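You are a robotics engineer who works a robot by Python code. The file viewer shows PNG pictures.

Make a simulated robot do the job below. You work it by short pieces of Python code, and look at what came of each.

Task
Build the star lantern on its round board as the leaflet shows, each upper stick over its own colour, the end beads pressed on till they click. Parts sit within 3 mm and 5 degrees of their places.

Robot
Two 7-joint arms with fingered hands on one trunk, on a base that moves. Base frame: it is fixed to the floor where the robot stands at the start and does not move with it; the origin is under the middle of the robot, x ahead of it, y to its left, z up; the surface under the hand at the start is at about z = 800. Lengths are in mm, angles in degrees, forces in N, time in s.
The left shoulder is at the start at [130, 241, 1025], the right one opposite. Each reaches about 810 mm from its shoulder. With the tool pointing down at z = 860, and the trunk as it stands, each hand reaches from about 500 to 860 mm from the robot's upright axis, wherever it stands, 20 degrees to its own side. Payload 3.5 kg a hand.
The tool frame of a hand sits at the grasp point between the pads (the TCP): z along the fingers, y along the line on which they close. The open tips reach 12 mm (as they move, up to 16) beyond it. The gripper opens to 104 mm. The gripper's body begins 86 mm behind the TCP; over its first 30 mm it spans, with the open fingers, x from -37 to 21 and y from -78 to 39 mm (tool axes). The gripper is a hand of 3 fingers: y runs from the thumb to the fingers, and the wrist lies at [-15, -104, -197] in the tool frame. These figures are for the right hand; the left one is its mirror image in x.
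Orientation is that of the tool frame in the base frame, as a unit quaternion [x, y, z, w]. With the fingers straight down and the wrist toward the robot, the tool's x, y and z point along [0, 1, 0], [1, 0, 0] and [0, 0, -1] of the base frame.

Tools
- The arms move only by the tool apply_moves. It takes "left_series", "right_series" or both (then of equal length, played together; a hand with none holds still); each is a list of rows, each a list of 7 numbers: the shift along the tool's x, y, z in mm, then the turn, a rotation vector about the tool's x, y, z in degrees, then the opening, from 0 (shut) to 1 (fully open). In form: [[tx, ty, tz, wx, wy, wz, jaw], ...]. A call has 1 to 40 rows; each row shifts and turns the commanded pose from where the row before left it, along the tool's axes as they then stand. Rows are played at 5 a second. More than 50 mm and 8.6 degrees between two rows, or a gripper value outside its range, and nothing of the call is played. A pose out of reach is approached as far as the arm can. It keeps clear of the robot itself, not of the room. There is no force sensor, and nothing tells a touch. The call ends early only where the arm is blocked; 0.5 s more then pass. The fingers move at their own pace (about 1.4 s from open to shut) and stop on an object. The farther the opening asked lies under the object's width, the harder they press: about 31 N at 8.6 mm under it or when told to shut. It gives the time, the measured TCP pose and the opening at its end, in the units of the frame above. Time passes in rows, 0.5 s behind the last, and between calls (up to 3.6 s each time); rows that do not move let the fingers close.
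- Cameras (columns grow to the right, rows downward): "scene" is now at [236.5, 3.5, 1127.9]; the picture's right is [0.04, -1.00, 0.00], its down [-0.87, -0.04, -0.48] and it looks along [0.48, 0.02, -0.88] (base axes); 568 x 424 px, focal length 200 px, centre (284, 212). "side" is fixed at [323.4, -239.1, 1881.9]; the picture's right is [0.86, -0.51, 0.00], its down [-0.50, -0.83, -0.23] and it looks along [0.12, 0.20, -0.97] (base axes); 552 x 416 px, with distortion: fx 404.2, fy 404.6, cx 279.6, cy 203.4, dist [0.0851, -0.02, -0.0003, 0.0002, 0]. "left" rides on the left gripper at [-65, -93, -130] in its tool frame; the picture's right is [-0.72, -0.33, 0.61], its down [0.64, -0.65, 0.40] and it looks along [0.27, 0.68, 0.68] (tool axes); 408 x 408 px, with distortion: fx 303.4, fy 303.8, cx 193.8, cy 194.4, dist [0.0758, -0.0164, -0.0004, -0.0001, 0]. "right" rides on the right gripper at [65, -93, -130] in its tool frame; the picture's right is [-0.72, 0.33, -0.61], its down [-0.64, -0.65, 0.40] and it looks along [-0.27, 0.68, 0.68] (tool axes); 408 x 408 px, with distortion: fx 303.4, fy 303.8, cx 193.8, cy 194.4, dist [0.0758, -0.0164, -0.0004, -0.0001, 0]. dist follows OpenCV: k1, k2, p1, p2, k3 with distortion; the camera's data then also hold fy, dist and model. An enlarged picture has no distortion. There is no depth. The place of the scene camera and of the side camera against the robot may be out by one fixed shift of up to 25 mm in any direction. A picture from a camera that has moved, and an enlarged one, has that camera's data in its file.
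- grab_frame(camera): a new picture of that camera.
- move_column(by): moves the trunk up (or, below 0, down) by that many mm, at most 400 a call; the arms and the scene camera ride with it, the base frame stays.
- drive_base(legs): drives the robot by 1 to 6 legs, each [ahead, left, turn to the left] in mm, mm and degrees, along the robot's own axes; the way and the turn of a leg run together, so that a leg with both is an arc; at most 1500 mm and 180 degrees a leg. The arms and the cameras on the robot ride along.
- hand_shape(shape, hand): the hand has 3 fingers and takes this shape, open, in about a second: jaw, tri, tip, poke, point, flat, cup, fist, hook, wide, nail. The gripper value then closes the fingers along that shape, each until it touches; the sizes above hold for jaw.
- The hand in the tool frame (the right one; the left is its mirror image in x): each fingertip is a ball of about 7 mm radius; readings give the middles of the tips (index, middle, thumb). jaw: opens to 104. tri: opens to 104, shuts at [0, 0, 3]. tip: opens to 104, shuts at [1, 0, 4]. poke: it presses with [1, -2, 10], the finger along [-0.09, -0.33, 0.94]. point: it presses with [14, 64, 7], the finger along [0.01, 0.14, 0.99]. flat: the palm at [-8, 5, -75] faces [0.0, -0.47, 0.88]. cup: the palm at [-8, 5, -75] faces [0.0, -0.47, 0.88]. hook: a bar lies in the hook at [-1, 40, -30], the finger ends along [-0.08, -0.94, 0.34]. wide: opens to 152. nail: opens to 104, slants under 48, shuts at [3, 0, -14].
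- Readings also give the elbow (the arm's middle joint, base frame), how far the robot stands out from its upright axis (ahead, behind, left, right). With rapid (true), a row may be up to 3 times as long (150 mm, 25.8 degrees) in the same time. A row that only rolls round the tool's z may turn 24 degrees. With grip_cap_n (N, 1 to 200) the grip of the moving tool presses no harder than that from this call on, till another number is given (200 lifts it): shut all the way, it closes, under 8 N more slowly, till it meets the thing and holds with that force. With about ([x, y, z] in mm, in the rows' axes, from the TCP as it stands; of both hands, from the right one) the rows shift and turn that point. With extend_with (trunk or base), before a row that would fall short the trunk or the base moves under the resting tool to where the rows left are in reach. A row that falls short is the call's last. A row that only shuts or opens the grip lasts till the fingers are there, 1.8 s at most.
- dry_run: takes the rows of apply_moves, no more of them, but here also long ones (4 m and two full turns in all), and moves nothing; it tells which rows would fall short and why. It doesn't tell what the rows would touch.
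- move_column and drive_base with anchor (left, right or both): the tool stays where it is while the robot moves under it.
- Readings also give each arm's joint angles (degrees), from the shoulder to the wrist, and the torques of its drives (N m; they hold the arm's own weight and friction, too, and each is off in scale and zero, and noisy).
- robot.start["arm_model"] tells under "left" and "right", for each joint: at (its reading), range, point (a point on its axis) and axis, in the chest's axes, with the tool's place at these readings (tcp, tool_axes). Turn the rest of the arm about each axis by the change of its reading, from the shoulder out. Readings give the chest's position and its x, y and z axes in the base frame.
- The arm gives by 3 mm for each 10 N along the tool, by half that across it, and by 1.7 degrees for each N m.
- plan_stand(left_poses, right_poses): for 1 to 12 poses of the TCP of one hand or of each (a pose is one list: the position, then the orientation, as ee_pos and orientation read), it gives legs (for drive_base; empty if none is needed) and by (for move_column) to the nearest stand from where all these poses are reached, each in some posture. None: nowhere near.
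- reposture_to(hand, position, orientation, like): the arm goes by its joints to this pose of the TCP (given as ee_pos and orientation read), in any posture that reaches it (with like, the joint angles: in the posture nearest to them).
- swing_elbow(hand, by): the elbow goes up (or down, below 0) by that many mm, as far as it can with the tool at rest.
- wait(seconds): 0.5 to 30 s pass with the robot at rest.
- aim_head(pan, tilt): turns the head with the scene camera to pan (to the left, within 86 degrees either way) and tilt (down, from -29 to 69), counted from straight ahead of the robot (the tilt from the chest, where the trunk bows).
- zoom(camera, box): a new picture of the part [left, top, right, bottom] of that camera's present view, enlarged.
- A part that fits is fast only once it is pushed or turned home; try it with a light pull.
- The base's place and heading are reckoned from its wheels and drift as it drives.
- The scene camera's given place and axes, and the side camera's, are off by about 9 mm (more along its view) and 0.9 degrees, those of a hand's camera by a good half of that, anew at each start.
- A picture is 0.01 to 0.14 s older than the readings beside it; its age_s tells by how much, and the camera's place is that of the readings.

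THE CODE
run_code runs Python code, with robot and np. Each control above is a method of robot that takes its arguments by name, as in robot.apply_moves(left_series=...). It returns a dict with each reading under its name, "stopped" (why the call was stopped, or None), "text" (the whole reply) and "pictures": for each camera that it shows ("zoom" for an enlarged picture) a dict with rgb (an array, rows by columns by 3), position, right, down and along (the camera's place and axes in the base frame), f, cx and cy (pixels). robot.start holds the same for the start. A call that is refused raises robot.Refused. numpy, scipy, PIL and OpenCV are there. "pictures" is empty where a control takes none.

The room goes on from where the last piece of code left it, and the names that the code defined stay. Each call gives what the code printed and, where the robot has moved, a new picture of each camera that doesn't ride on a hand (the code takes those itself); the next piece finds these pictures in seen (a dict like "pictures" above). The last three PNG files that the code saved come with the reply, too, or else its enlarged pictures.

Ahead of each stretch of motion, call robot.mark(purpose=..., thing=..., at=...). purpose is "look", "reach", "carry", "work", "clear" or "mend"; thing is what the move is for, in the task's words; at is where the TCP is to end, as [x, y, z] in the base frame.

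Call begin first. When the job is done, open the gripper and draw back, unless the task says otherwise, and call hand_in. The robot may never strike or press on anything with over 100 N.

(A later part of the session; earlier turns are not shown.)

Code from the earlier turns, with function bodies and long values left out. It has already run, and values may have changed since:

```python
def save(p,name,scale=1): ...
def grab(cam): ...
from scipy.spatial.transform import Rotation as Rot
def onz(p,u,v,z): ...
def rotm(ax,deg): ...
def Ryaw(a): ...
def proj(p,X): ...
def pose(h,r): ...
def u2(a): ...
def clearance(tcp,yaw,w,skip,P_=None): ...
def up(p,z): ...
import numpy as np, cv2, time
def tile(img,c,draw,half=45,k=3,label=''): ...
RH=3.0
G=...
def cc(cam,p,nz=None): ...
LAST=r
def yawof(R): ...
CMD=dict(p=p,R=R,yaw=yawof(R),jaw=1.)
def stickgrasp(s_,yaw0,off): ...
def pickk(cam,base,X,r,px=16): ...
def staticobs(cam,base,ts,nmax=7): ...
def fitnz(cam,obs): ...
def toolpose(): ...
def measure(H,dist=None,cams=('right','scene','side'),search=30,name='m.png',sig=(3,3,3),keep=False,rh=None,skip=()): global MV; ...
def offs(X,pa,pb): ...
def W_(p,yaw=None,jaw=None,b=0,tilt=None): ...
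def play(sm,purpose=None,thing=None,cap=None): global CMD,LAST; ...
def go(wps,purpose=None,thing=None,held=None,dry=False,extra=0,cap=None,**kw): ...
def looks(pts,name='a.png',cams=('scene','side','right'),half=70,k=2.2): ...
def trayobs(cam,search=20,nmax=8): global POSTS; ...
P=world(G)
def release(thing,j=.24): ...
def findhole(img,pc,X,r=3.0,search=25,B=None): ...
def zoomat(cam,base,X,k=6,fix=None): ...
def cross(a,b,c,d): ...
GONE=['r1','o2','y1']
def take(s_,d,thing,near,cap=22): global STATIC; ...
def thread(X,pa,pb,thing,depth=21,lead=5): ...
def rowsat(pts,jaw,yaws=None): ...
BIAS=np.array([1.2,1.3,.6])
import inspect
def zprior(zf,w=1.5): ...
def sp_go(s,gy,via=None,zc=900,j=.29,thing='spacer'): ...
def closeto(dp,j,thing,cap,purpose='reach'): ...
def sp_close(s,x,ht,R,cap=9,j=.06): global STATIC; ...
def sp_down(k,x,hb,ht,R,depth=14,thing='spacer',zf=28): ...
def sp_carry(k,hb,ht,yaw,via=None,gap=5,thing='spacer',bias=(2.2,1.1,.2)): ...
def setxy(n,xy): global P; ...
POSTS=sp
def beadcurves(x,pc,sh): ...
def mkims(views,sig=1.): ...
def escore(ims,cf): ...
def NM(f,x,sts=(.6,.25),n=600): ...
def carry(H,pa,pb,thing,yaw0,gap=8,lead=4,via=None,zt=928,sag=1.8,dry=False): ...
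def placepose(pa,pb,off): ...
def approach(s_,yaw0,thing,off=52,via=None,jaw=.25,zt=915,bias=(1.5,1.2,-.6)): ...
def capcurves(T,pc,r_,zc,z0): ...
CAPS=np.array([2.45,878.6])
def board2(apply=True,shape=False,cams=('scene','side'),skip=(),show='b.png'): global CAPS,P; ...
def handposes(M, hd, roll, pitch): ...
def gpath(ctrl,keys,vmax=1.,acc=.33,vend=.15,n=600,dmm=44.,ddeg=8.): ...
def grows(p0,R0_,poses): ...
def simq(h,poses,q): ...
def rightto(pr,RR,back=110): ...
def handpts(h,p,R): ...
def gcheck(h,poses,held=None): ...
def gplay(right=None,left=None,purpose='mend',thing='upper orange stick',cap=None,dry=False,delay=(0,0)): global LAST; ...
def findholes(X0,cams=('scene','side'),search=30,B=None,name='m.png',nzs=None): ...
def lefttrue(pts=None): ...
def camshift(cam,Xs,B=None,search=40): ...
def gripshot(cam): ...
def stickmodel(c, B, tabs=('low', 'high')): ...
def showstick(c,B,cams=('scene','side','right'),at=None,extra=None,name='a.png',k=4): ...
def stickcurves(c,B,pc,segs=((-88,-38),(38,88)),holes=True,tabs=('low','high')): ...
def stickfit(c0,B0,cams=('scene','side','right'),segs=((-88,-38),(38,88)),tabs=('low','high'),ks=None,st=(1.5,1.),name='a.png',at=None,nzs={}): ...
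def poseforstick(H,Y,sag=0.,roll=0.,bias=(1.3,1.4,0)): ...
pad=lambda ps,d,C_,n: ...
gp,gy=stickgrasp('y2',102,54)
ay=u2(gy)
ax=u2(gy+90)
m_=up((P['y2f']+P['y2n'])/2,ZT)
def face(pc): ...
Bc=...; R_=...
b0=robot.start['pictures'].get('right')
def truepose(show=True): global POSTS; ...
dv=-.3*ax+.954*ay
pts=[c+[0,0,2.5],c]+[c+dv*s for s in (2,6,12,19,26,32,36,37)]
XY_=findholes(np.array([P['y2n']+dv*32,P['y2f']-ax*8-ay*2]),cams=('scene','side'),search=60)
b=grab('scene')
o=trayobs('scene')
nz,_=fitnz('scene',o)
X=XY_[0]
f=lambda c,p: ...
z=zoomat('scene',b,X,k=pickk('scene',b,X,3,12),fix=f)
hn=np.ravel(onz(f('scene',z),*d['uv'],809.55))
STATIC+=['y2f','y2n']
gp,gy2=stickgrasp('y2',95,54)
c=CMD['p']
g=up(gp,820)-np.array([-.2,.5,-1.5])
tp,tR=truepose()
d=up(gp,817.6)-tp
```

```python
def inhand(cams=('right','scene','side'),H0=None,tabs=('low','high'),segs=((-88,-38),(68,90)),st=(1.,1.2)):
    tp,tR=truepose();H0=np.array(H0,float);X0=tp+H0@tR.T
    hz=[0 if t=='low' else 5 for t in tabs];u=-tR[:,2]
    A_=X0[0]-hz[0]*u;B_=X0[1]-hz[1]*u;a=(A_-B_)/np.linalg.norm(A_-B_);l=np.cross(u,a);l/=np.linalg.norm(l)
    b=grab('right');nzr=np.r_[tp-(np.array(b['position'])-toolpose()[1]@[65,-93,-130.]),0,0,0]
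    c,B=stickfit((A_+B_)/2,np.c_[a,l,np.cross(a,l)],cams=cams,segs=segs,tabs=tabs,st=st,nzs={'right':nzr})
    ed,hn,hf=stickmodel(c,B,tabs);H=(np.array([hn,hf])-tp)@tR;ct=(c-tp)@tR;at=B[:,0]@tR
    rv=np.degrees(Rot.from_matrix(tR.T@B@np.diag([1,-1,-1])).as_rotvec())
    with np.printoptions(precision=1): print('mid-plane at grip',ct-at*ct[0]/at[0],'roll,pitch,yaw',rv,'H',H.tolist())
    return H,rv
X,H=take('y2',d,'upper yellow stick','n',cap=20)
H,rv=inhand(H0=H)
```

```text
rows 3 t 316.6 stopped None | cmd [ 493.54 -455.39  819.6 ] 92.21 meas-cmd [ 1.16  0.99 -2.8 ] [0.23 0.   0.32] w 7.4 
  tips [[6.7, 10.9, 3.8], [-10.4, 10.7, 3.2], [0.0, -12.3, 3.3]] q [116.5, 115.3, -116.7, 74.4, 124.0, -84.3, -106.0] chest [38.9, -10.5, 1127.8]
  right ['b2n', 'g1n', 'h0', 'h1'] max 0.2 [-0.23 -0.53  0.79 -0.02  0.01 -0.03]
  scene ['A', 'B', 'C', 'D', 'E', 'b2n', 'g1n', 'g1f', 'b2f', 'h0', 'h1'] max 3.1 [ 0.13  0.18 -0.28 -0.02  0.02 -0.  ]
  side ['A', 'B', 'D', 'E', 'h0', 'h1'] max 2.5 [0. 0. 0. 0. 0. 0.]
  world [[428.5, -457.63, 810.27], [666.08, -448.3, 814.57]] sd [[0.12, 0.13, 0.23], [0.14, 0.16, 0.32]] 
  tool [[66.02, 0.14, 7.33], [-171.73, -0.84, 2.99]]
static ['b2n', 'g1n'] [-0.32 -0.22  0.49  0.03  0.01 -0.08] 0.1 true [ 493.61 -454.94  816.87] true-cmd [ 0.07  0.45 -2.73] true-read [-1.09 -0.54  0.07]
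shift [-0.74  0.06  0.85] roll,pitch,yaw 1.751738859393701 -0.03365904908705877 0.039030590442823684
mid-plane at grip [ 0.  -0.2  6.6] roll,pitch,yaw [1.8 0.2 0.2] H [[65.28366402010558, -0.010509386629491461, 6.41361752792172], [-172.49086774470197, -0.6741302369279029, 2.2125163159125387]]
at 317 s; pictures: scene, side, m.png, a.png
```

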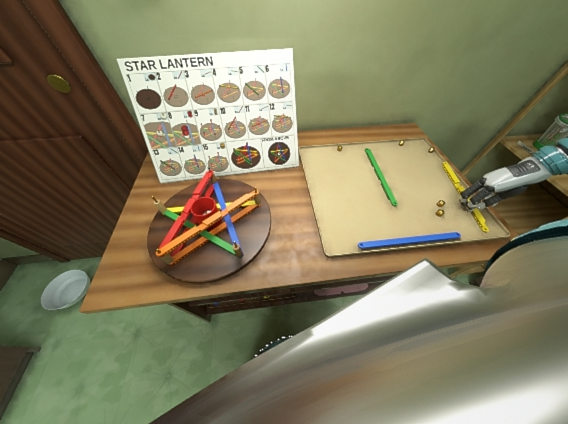

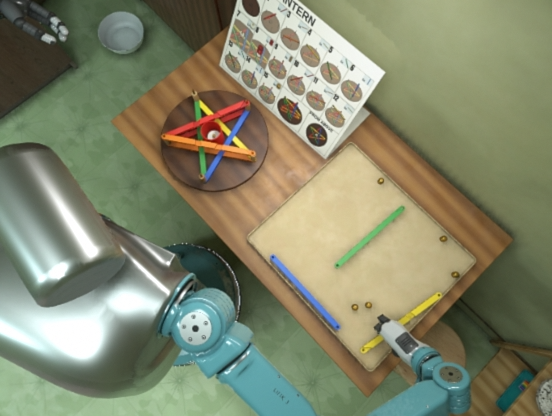

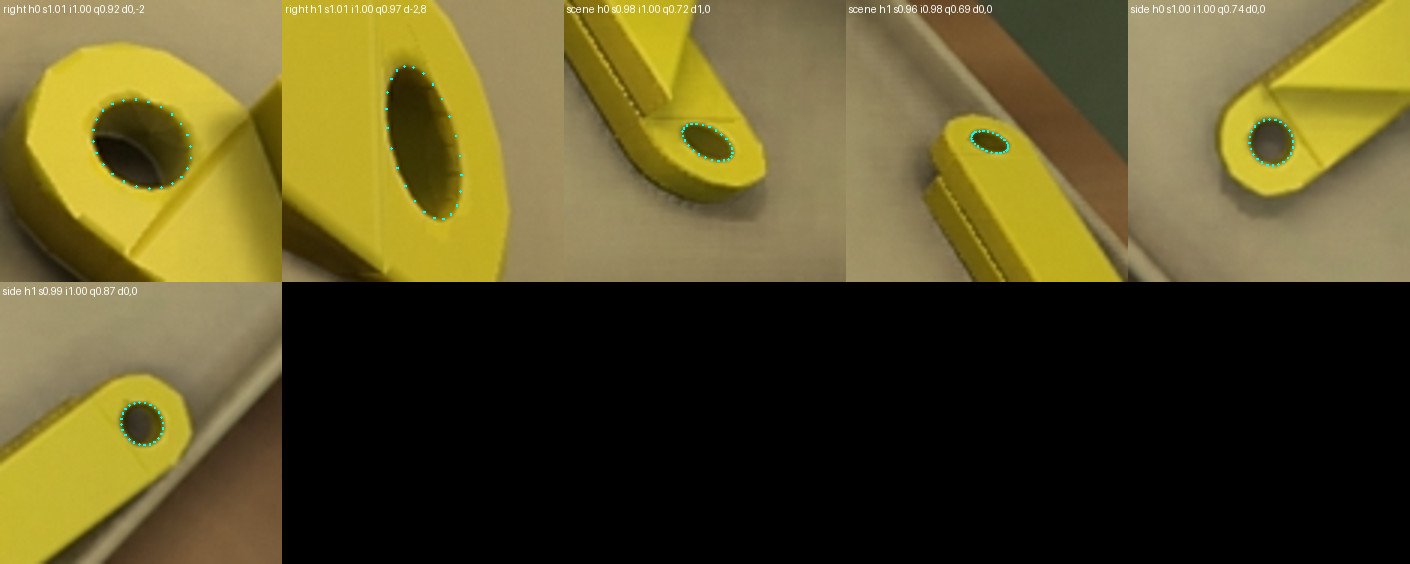

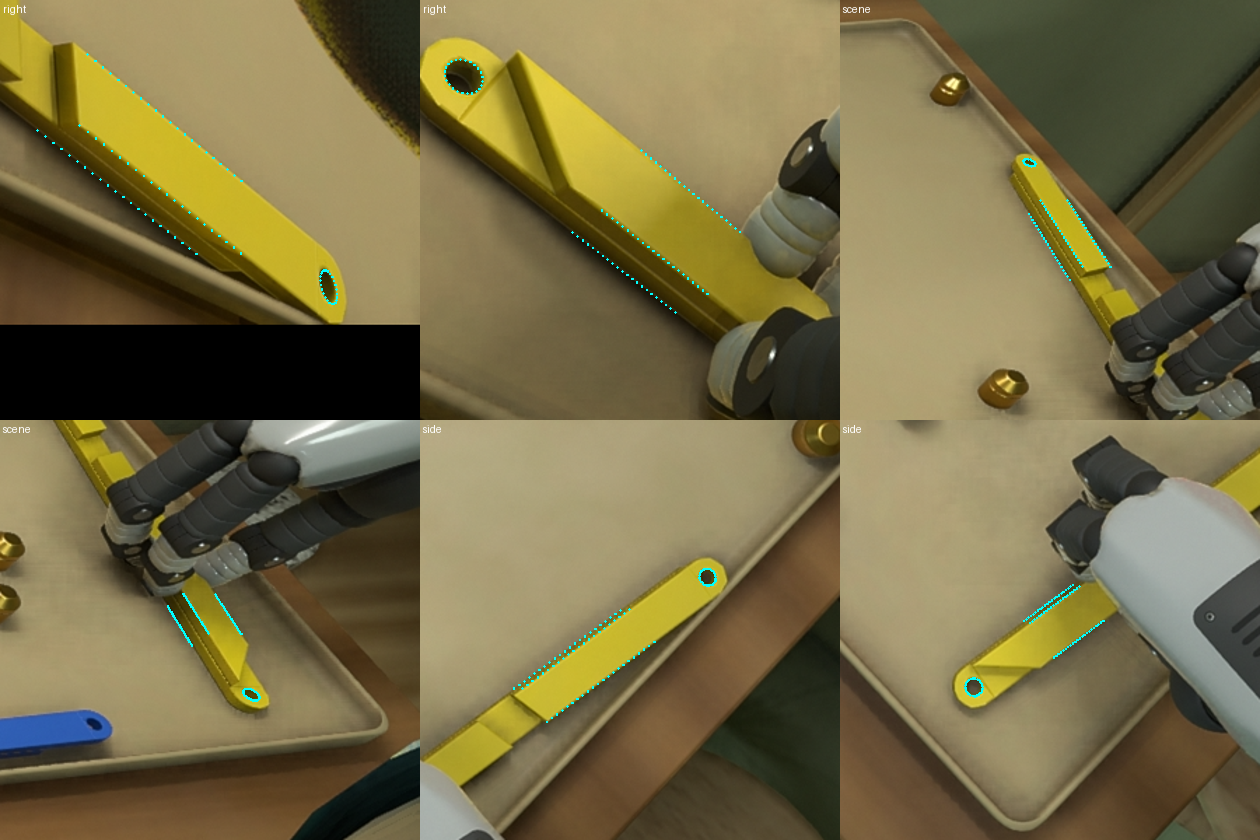

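```python
c=CMD['p'];play(rowsat([c+[0,0,z] for z in (3,10,20,29,33)],0),'carry','upper yellow stick')
H0=H.copy();H0[:,2]-=H0[:,0]*np.radians(2)
H,rv=inhand(H0=H0,st=(1.,2.))
x=board2(show=None)
_=carry(H,'D','C','upper yellow stick',11,gap=10,lead=3,sag=.5,dry=True)
```

```text
rows 5 t 318.1 stopped None | cmd [ 493.54 -455.39  852.6 ] 92.21 meas-cmd [ 1.66  2.29 -1.6 ] [0.23 0.   0.32] w 6.4 
  tips [[6.7, 10.9, 3.8], [-9.8, 11.7, 4.7], [0.0, -12.3, 3.3]] q [114.0, 116.3, -108.6, 76.8, 122.9, -88.6, -102.0] chest [38.9, -10.5, 1127.8]
static ['b2n', 'g1n', 'b2f'] [-0.59  0.38  0.53  0.    0.   -0.05] 0.2 true [ 493.65 -454.63  851.2 ] true-cmd [ 0.1   0.76 -1.4 ] true-read [-1.55 -1.53  0.2 ]
shift [ 0.37 -0.97 -0.76] roll,pitch,yaw 2.9578218466836765 -0.346685656682293 0.9081381387107181
mid-plane at grip [ 0.  -0.1  7. ] roll,pitch,yaw [ 2.9  2.5 -0.8] H [[65.54646567431735, -0.9009933008554307, 4.117329008059309], [-172.17607149238015, 2.4232947828826052, 9.753110388175088]]
scene nz [ 0.  -0.  -0.1  0.   0.   0. ] ['b2n', 'g1n', 'g1f', 'b2f']
board2 [-0.04  0.03] deg 0.01 [  2.27 878.89]
[417.5 276.3 905.8] 10.30423344957245 [-1.1 -0.2]
DRY 24 right hand would fall short: row 11, 12, 13, 14, 15, 16, 17, 18, 19, 20, 21, 22 (row 11: joint 4 at its end (1 is at the shoulder); short by 30.0 mm and 3.0 degrees; another posture of the arm reaches the last pose; with extend_with the robot looks for a place from which the rows are in reach) [128.5 274.6 279.9 155.5 142.3]
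at 318 s; pictures: scene, side, a.png
```

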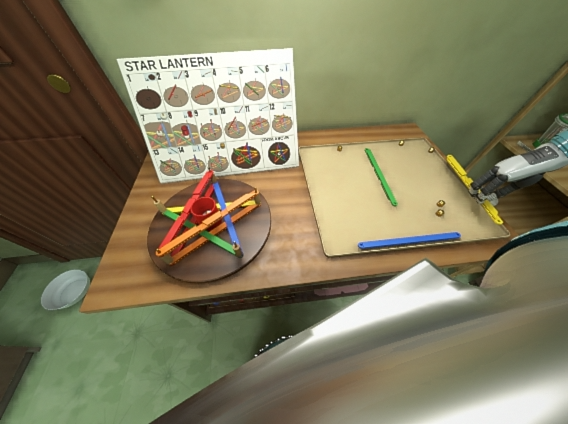

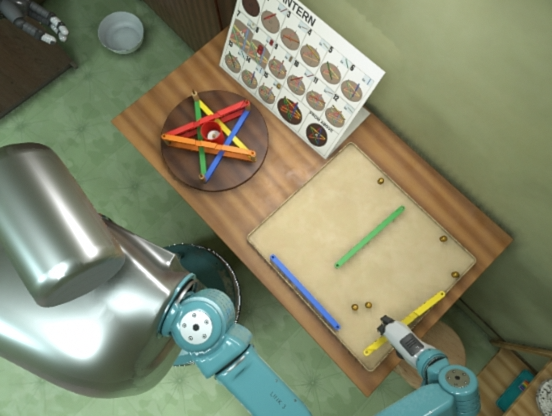

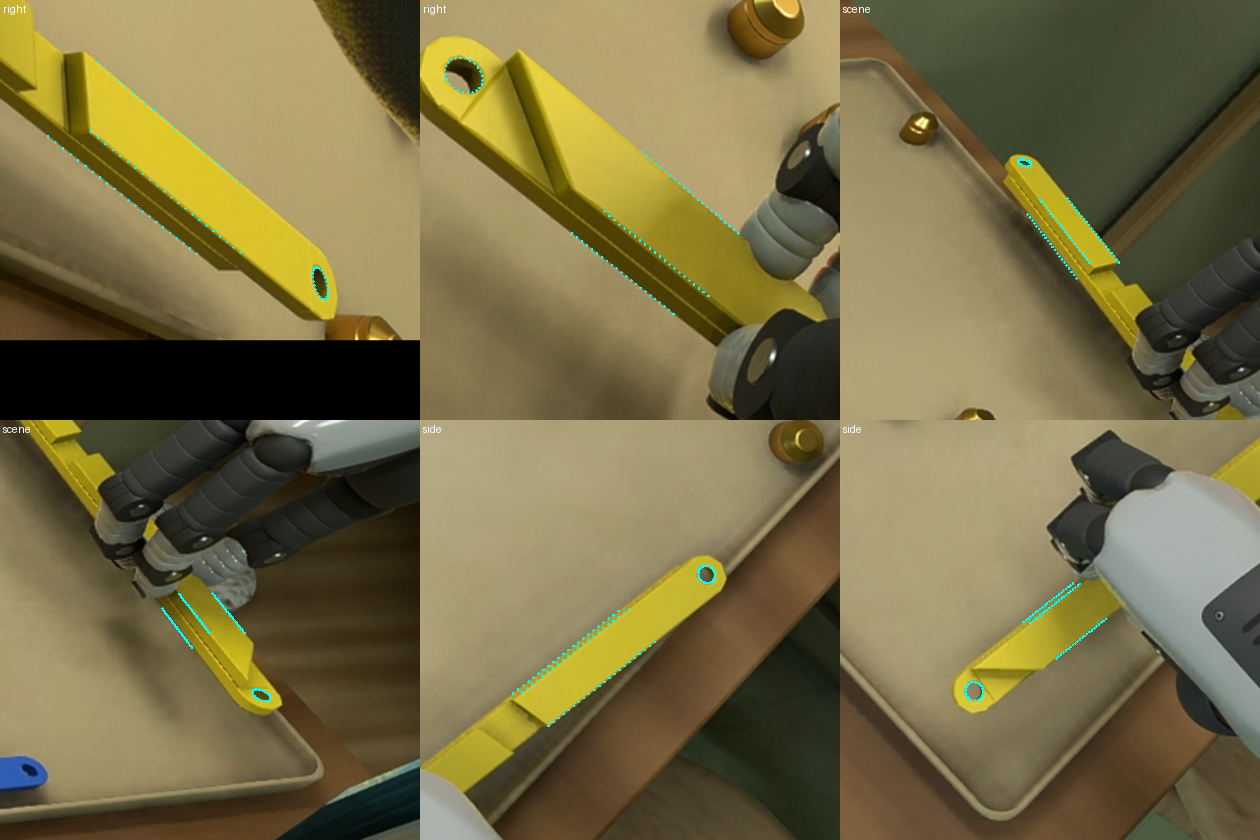

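```python
for via in ([W_([520,-130,928],88,b=150),W_([475,90,928],55,b=100)],[W_([540,-100,928],75,b=150),W_([480,110,928],40,b=100)],[W_([560,-60,928],55,b=200)]):
    _=carry(H,'D','C','upper yellow stick',11,gap=10,lead=3,sag=.5,dry=True,via=via)
```

```text
[417.5 276.3 905.8] 10.30423344957245 [-1.1 -0.2]
DRY 25 every row is in reach [128.5 274.6 239.1 152.8  58.5]
[417.5 276.3 905.8] 10.30423344957245 [-1.1 -0.2]
DRY 24 every row is in reach [114.  274.6 238.1 138.3  77.9]
[417.5 276.3 905.8] 10.30423344957245 [-1.1 -0.2]
DRY 24 every row is in reach [104.4 271.  238.  129.9  89.4]
at 318 s; pictures: scene, side
```

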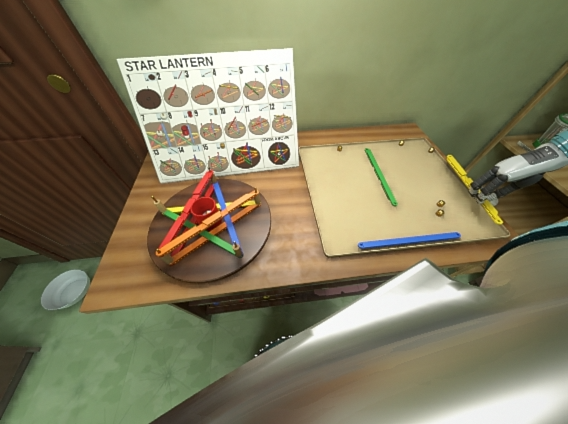

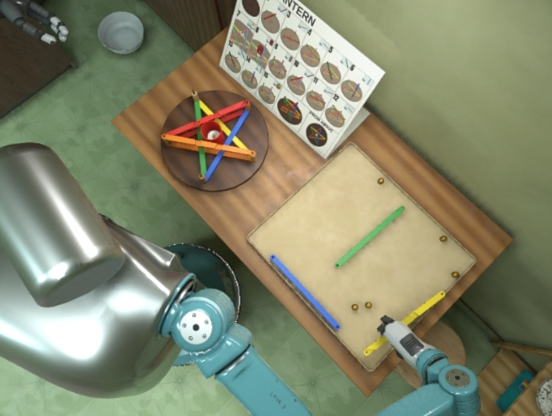

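```python
H=carry(H,'D','C','upper yellow stick',11,gap=10,lead=3,sag=.4,via=[W_([560,-60,928],55,b=200)])
print(LAST['right_width'])
X,H=measure(H,237.8,cams=('right','scene','side'),search=70,sig=(3,5,6))
e=offs(X,'D','C')
```

```text
[417.5 276.3 905.8] 10.304633049700954 [-1.  -0.2]
rows 24 t 323.2 stopped None | cmd [417.54 276.28 905.85] 10.3 meas-cmd [ 3.36  1.62 -0.35] [ 0.05 -0.04  0.16] w 6.5 
  tips [[6.7, 10.9, 3.8], [-11.1, 11.5, 3.2], [0.9, -11.8, 2.6]] q [102.0, -1.5, -94.4, 83.3, 55.6, -96.9, 105.3] chest [39.1, -11.3, 1126.7]
6.5
  right ['D', 'h0', 'h1'] max 0.4 [-0.1   0.65 -0.   -0.01 -0.    0.01]
  scene ['B', 'C', 'D', 'E', 'b2f', 'g1n', 'b2n', 'h0', 'h1'] max 3.3 [ 0.11  0.06 -0.18  0.    0.01 -0.01]
  side ['A', 'B', 'E'] max 3.1 [0. 0. 0. 0. 0. 0.]
  world [[409.83, 342.32, 899.96], [449.83, 107.94, 896.48]] sd [[0.31, 0.14, 0.72], [0.65, 0.19, 0.67]] 
  tool [[64.79, 0.79, 4.41], [-172.86, -2.49, 12.02]]
hole - post tip [[3.56, -0.38, 19.76], [-3.55, -1.73, 16.27]]
at 323 s; pictures: scene, side, m.png
```

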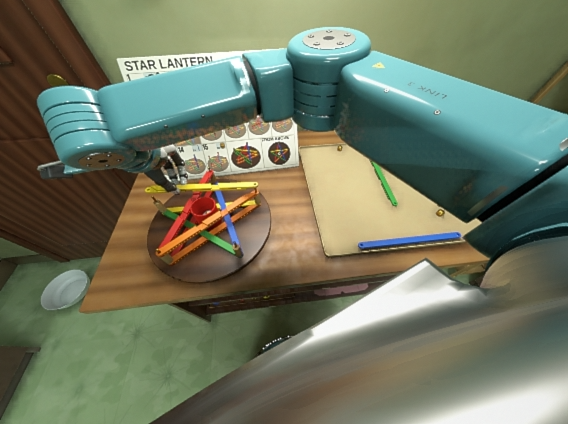

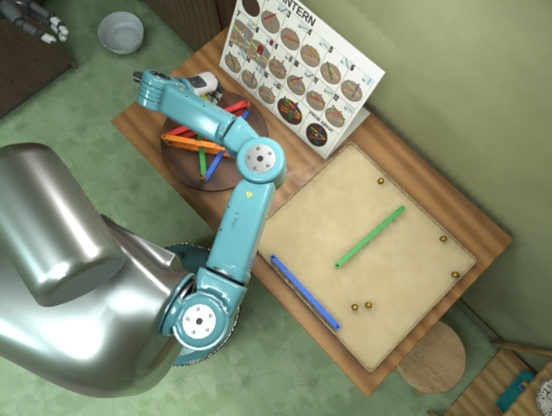

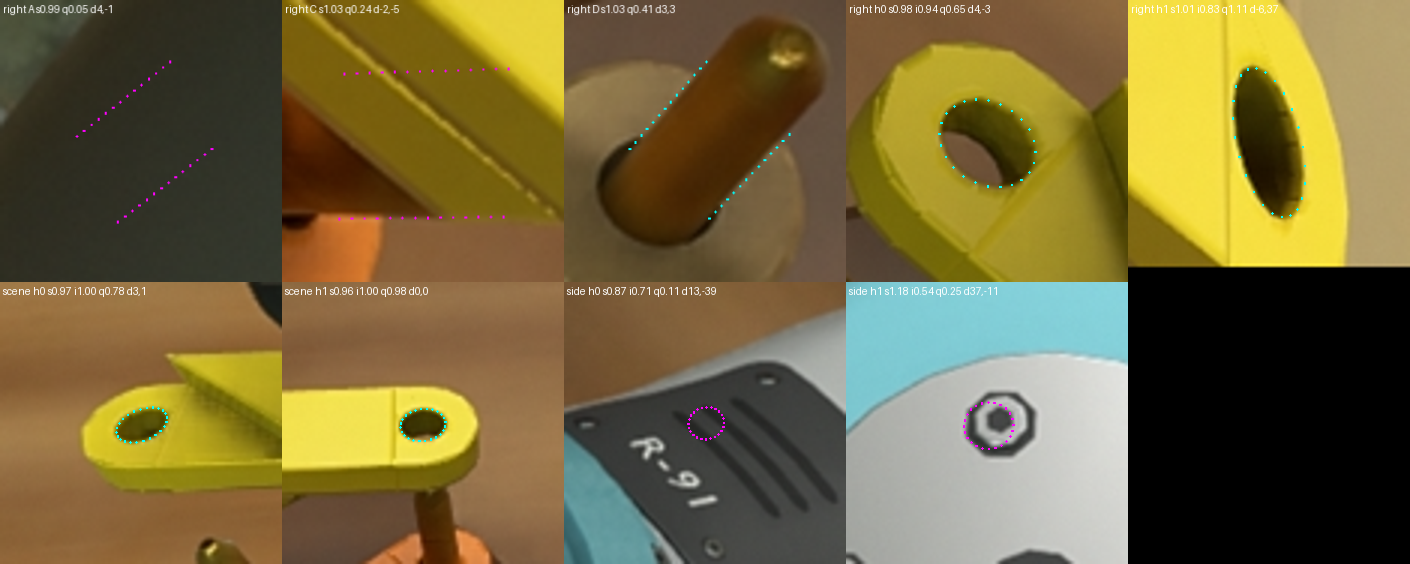

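```python
thread(X,'D','C','upper yellow stick',depth=14,lead=1.5)
XC=cross('A','B','C','D') if False else None
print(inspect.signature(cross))
def xpt(a,b,c,d,z):
    A_,B_,C_,D_=[P[k+'t'][:2] for k in (a,b,c,d)];t=np.linalg.solve(np.c_[B_-A_,C_-D_],C_-A_);return np.r_[A_+t[0]*(B_-A_),z]
looks([P['Dt']-[0,0,3],P['Ct']-[0,0,3],xpt('A','B','C','D',871)],cams=('right','scene','side','left'),half=70,k=2.)
```

```text
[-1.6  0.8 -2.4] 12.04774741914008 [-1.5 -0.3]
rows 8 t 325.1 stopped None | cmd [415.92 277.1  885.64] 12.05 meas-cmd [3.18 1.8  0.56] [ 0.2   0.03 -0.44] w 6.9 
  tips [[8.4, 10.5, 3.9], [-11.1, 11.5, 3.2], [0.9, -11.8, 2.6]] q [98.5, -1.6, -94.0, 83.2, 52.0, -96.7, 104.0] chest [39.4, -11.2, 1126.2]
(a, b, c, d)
at 325 s; pictures: scene, side, a.png
```

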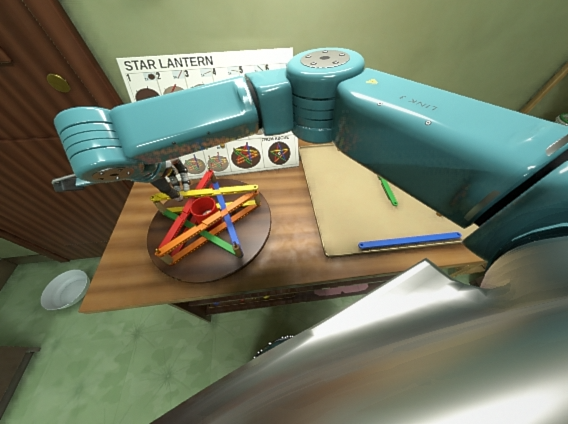

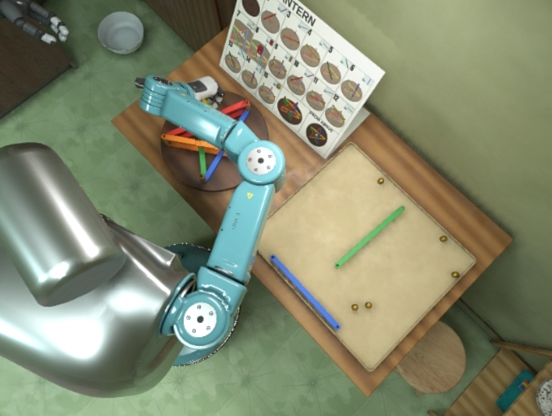

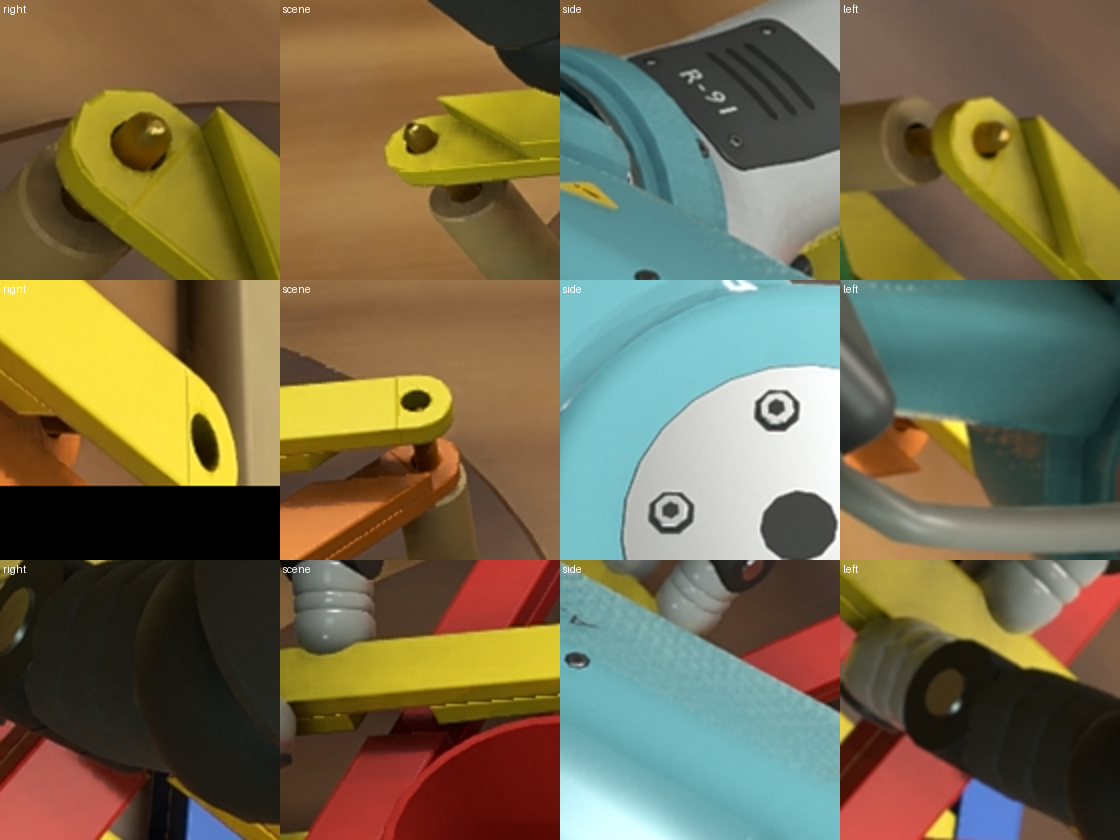

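```python
XF=findholes(np.array([up(P['Ct'],886.2)]),cams=('right','scene'),search=60)
print(XF-P['Ct'])
b=grab('scene');o=trayobs('scene');nz,_=fitnz('scene',o);f=lambda c,p:cc(c,p,nz);X=XF[0]
z=zoomat('scene',b,X,k=8,fix=f);d=findhole(z['rgb'],f('scene',z),X,RH,40)
for zz in (884,885,886,886.4): print(zz,np.ravel(onz(f('scene',z),*d['uv'],zz))-P['Ct'])
pc=f('scene',z);q=np.vstack(capcurves(P['Ct'],pc,*CAPS,866.2))
save(tile(z['rgb'],proj(pc,P['Ct'])[0],[(q,(0,255,255))],half=70,k=4),'b.png')
```

```text
2 [451.4 109.3 885.4] 0.5
[[-2.  -0.4  5.2]]
884 [-1.1 -0.   3.8]
885 [-2.  -0.3  4.8]
886 [-2.9 -0.6  5.8]
886.4 [-3.3 -0.7  6.2]
at 325 s; pictures: m.png, b.png
```

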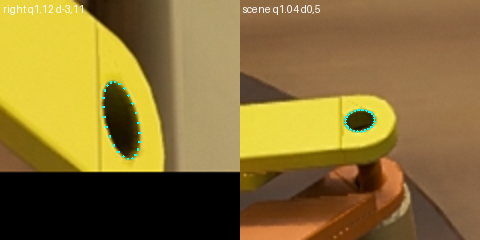

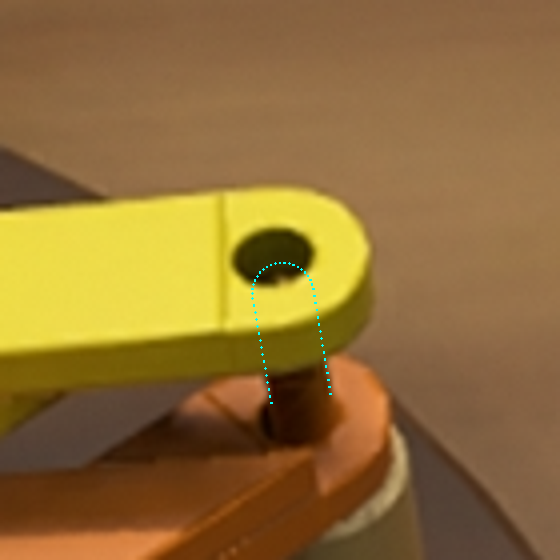

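```python
def swing(k,ang,thing,dz=0,extra=np.zeros(3),n=2):
    c=CMD['p'];pv=P[k+'t']-BIAS;sm=[]
    for f_ in np.linspace(0,1,n+1)[1:]:
        q=pv+rotm([0,0,1],ang*f_)@(c-pv)+f_*(extra+[0,0,dz]);sm.append(np.r_[q,CMD['yaw']+ang*f_,CMD['jaw'],CMD['tilt']])
    return play(np.array(sm),'carry',thing)
swing('D',.7,'upper yellow stick')
looks([P['Dt']-[0,0,3],P['Ct']-[0,0,3],xpt('A','B','C','D',871)],cams=('right','scene','left'),half=70,k=2.)
```

```text
rows 2 t 325.9 stopped None | cmd [416.7  277.23 885.64] 12.75 meas-cmd [2.2  2.37 0.36] [ 0.11  0.09 -0.25] w 6.9 
  tips [[8.4, 10.5, 3.9], [-11.1, 11.5, 3.2], [0.9, -11.8, 2.6]] q [98.5, -1.3, -94.0, 83.4, 51.8, -96.2, 103.3] chest [39.3, -11.2, 1126.3]
at 326 s; pictures: scene, side, a.png
```

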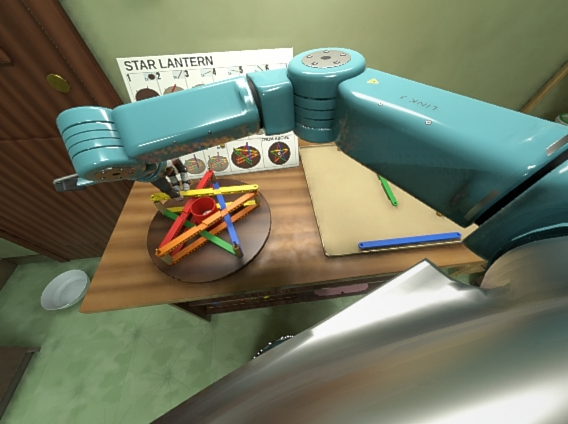

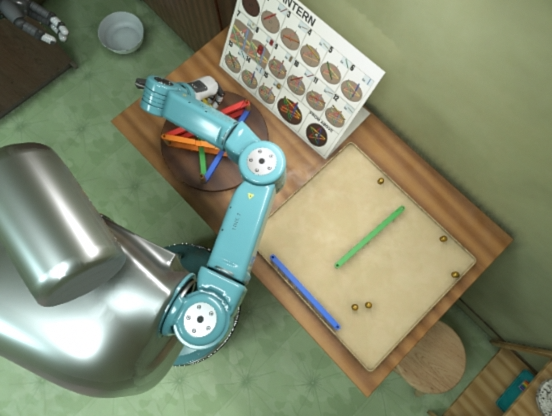

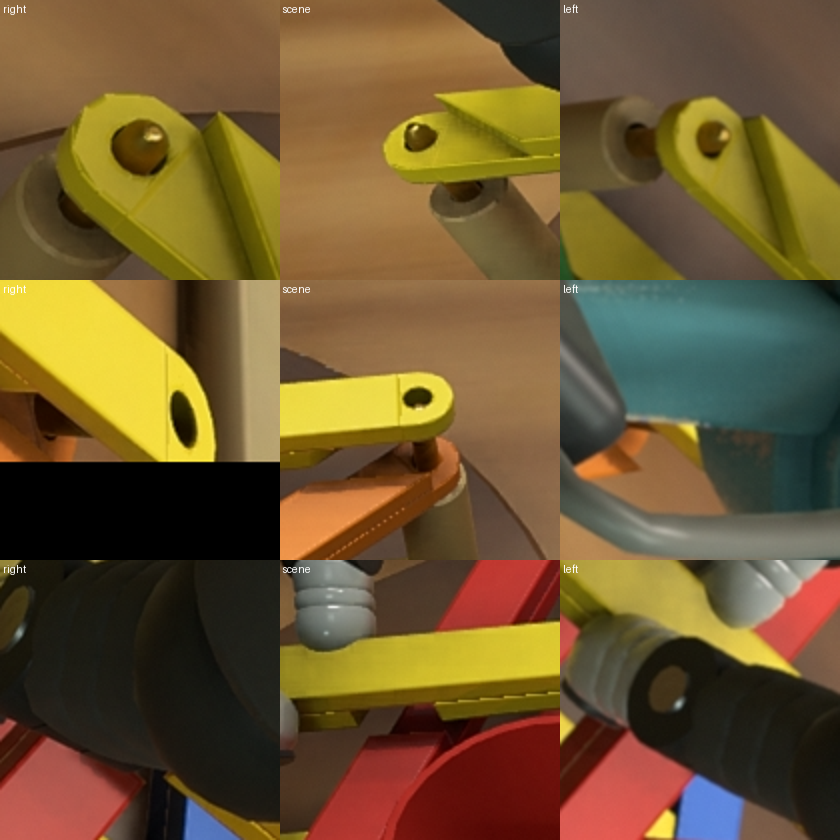

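```python
XF=findholes(np.array([up(P['Ct'],884.)]),cams=('right','scene'),search=60)
print(XF-P['Ct'])
b=grab('scene');o=trayobs('scene');nz,_=fitnz('scene',o);f=lambda c,p:cc(c,p,nz);X=XF[0]
z=zoomat('scene',b,X,k=8,fix=f);d=findhole(z['rgb'],f('scene',z),X,RH,40)
for zz in (882,883,884,885,886): print(zz,np.ravel(onz(f('scene',z),*d['uv'],zz))-P['Ct'])
pc=f('scene',z);q=np.vstack(capcurves(P['Ct'],pc,*CAPS,866.2))
save(tile(z['rgb'],proj(pc,P['Ct'])[0],[(q,(0,255,255))],half=70,k=4),'b.png')
```

```text
2 [453.8 109.7 882.8] 0.96
[[ 0.4 -0.   2.6]]
882 [1.6 0.3 1.8]
883 [0.7 0.  2.8]
884 [-0.2 -0.3  3.8]
885 [-1.1 -0.5  4.8]
886 [-2.  -0.8  5.8]
at 326 s; pictures: m.png, b.png
```

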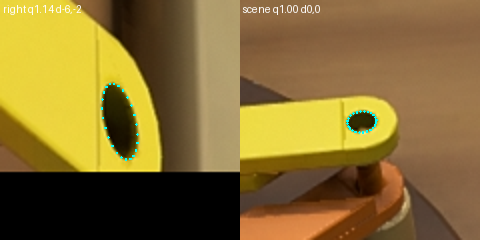

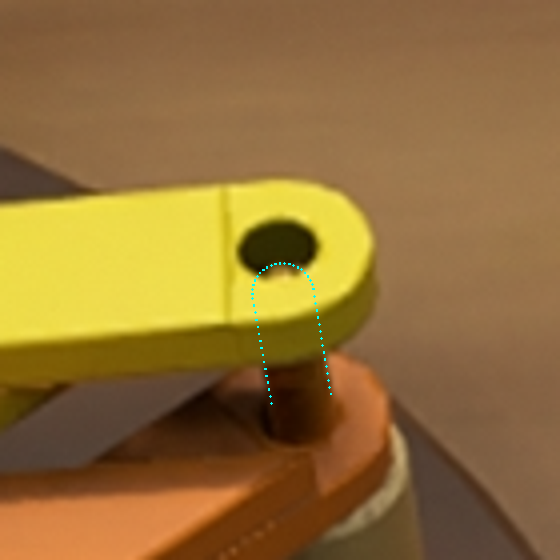

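```python
def seat2(pa,pb,dz,thing,pitch=.7,amp=.55,z0=1.5,z1=7.5,unpitch=True,d0=np.zeros(3)):
    c=CMD['p']+d0;d_=(P[pb+'b']-P[pa+'b'])/237.76;t0=CMD['tilt'];dt=np.cross([0,0,1.],d_)[:2]*pitch;xv=u2(CMD['yaw']+90);yv=u2(CMD['yaw']);sm=[]
    sm.append(np.r_[c-[0,0,z0],CMD['yaw'],CMD['jaw'],t0+dt])
    for k,z in enumerate(np.linspace(z0,z1,6)[1:]):
        a=k*np.pi/2.5;sm.append(np.r_[c-[0,0,z]+amp*(np.cos(a)*xv+np.sin(a)*yv),CMD['yaw'],CMD['jaw'],t0+dt])
    for f_ in (.5,1.): sm.append(np.r_[c-[0,0,z1+(dz-z1)*f_],CMD['yaw'],CMD['jaw'],t0+dt*(1-f_*unpitch)])
    return play(np.array(sm),'carry',thing)
seat2('D','C',12.3,'upper yellow stick')
looks([P['Dt']-[0,0,12],P['Ct']-[0,0,10],xpt('A','B','C','D',869)],cams=('right','scene','left'),half=70,k=2.)
```

```text
rows 8 t 328.1 stopped None | cmd [416.7  277.23 873.34] 12.75 meas-cmd [2.5  2.57 2.56] [ 0.38 -0.12 -0.4 ] w 6.9 
  tips [[8.4, 10.5, 3.9], [-11.1, 9.7, 2.7], [0.9, -11.8, 2.6]] q [97.4, -1.4, -94.6, 83.1, 50.7, -95.5, 103.8] chest [38.9, -11.5, 1126.4]
at 328 s; pictures: scene, side, a.png
```

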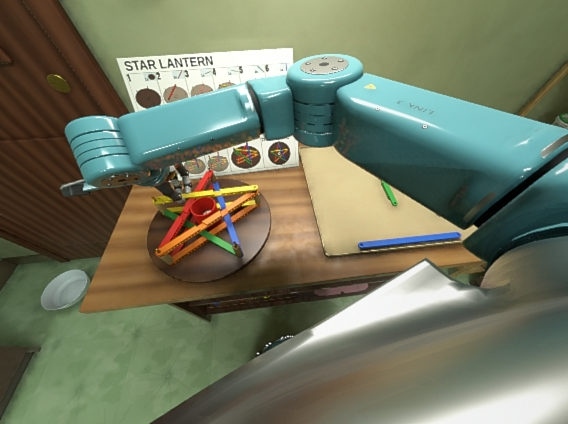

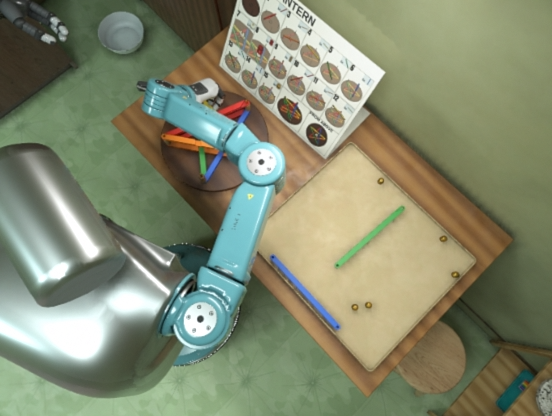

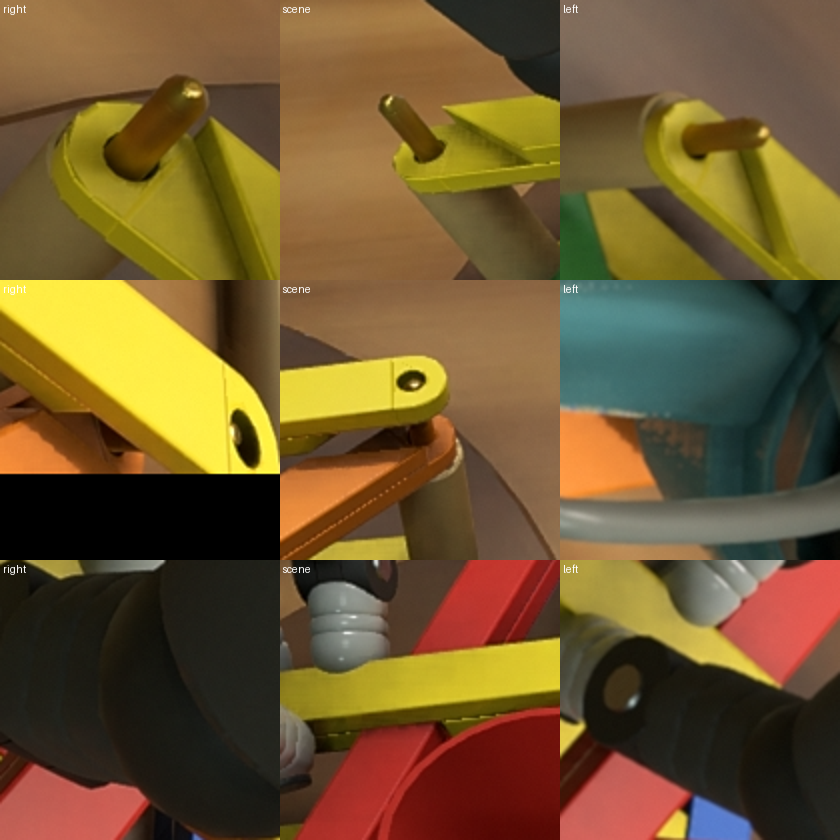

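```python
XQ=xpt('A','B','C','D',869)
looks([XQ],cams=('scene','left','side'),half=55,k=4.5,name='a.png')
tp,tR=truepose() if False else toolpose()
cY=up((P['Dt']+P['Ct'])/2,871.5);a=(P['Dt']-P['Ct'])/237.76;a[2]=-10/238;a/=np.linalg.norm(a);l=np.cross([0,0,1.],a);l/=np.linalg.norm(l)
cY,BY=stickfit(cY,np.c_[a,l,np.cross(a,l)],cams=('scene','right'),segs=((-88,-38),(68,90)),st=(.7,1.5),name='b.png')
ed,hn,hf=stickmodel(cY,BY);print(hn-P['Dt'],hf-P['Ct'],hn[2],hf[2])
```

```text
shift [-0.33  1.17  0.77] roll,pitch,yaw -0.29064030288028897 0.6085561435909927 -0.0950342179553422
[ -0.9  -0.6 -14.2] [-1.4 -0.1  3.3] 866.0267829347993 883.5227293195588
at 328 s; pictures: a.png, b.png
```

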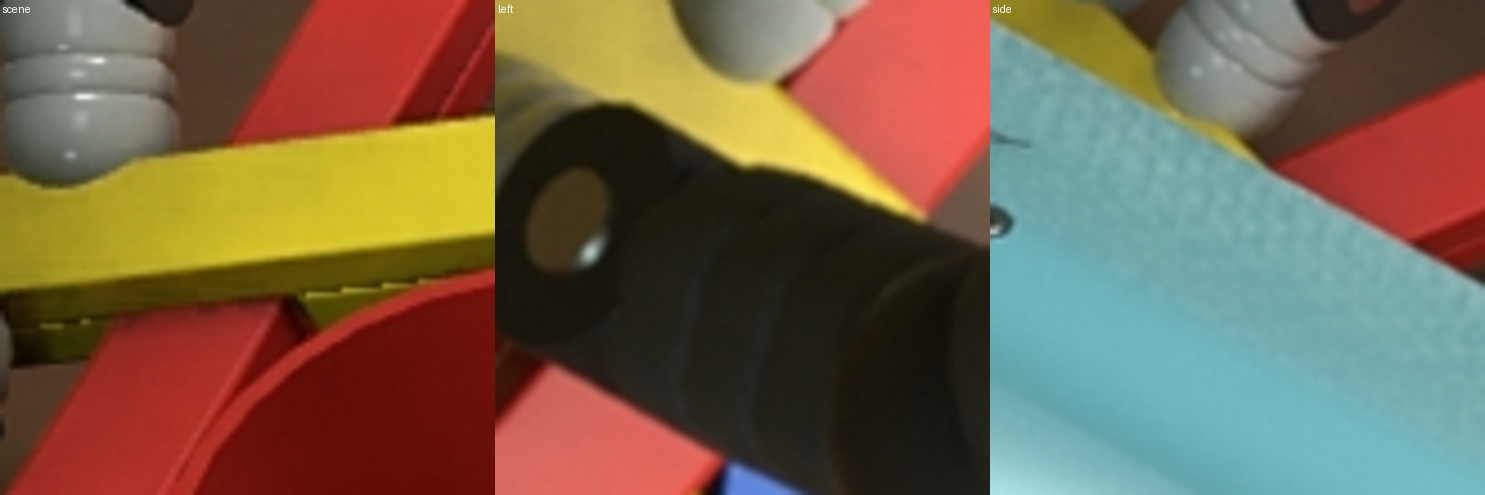

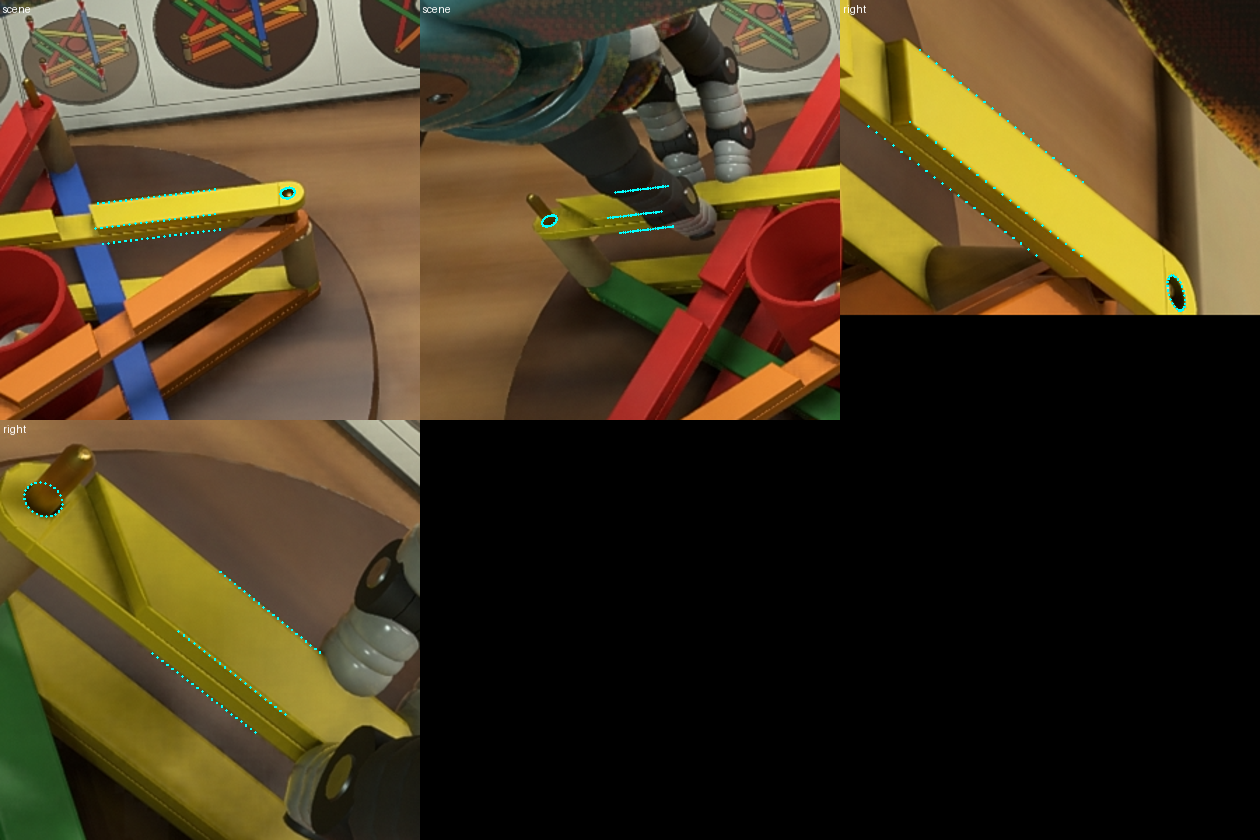

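```python
c=CMD['p'];d_=(P['Cb']-P['Db'])/237.76;t0=CMD['tilt'];dt=np.cross([0,0,1.],d_)[:2]*1.6;xv=u2(CMD['yaw']+90);yv=u2(CMD['yaw']);y=CMD['yaw']
c1=c+yv*.9
sm=[np.r_[c+[0,0,3],y,0,t0+dt*.4],np.r_[c1+[0,0,5.5],y,0,t0+dt]]
for k,z in enumerate(np.linspace(4.5,1.,5)):
    a=k*np.pi/2.5+1.57;sm.append(np.r_[c1+[0,0,z]+.55*(np.cos(a)*xv+np.sin(a)*yv),y,0,t0+dt])
sm.append(np.r_[c1+[0,0,0],y,0,t0+dt])
play(np.array(sm),'mend','upper yellow stick')
looks([P['Dt']-[0,0,12],P['Ct']-[0,0,10],XQ],cams=('right','scene','left'),half=70,k=2.)
```

```text
rows 8 t 329.9 stopped None | cmd [417.58 277.43 873.34] 12.75 meas-cmd [3.32 1.47 0.16] [-0.06 -0.31 -0.25] w 6.2 
  tips [[6.6, 10.2, 4.9], [-11.5, 10.7, 4.0], [0.9, -11.8, 2.6]] q [96.9, -0.5, -94.5, 84.2, 49.8, -94.8, 104.7] chest [39.2, -11.2, 1126.3]
at 330 s; pictures: scene, side, a.png
```

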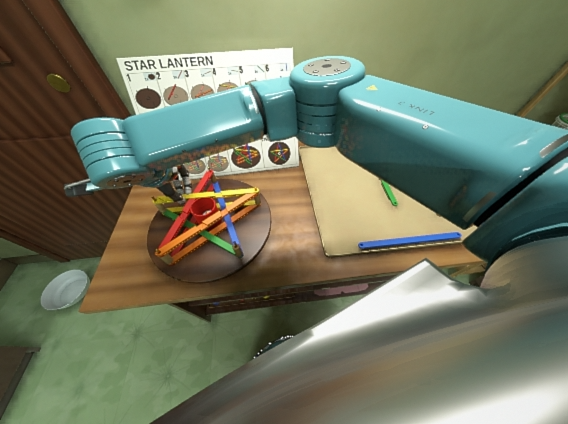

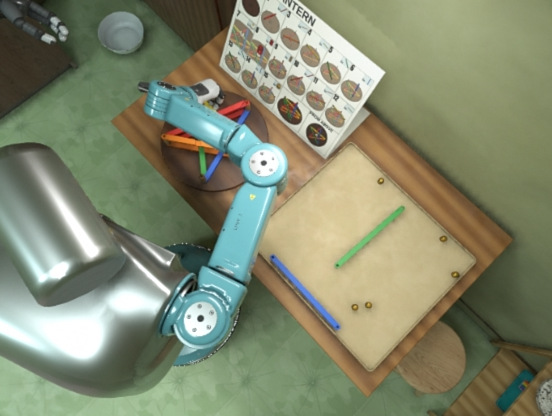

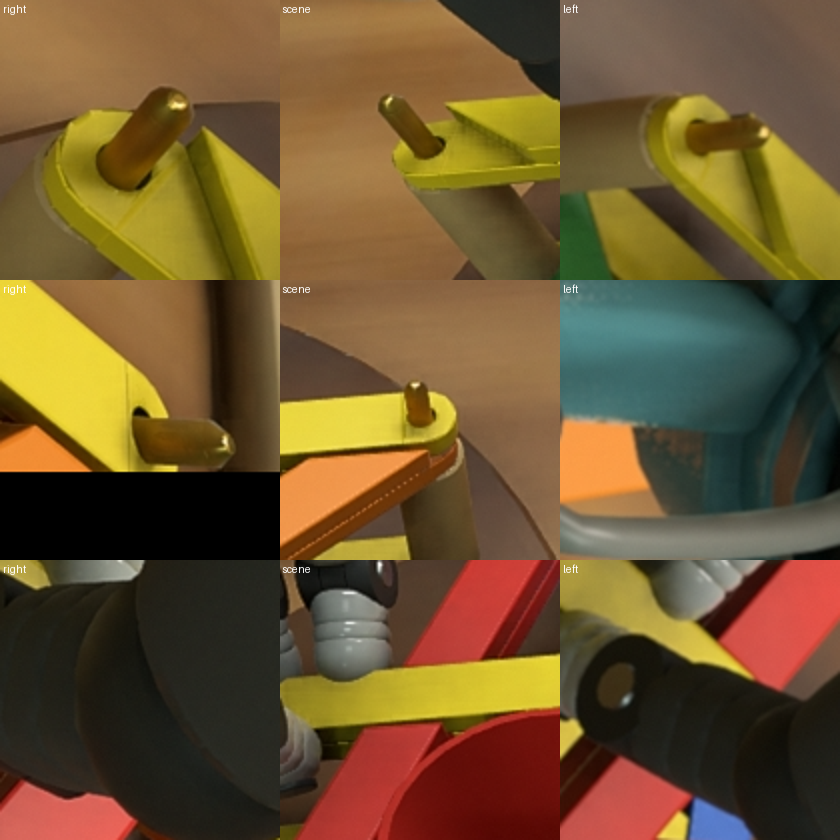

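```python
release('upper yellow stick',.22)
looks([P['Dt']-[0,0,12],P['Ct']-[0,0,10],XQ],cams=('right','scene','left'),half=70,k=2.)
```

```text
rows 1 t 331.1 stopped None | cmd [417.58 277.43 873.34] 12.75 meas-cmd [3.12 1.67 0.06] [-0.06 -0.31 -0.25] w 20.1 
  tips [[6.2, 17.9, 4.5], [-11.0, 19.1, 3.6], [0.8, -18.7, 4.2]] q [96.8, -0.6, -94.5, 84.2, 49.7, -94.8, 104.7] chest [39.2, -11.3, 1126.3]
at 331 s; pictures: scene, side, a.png
```

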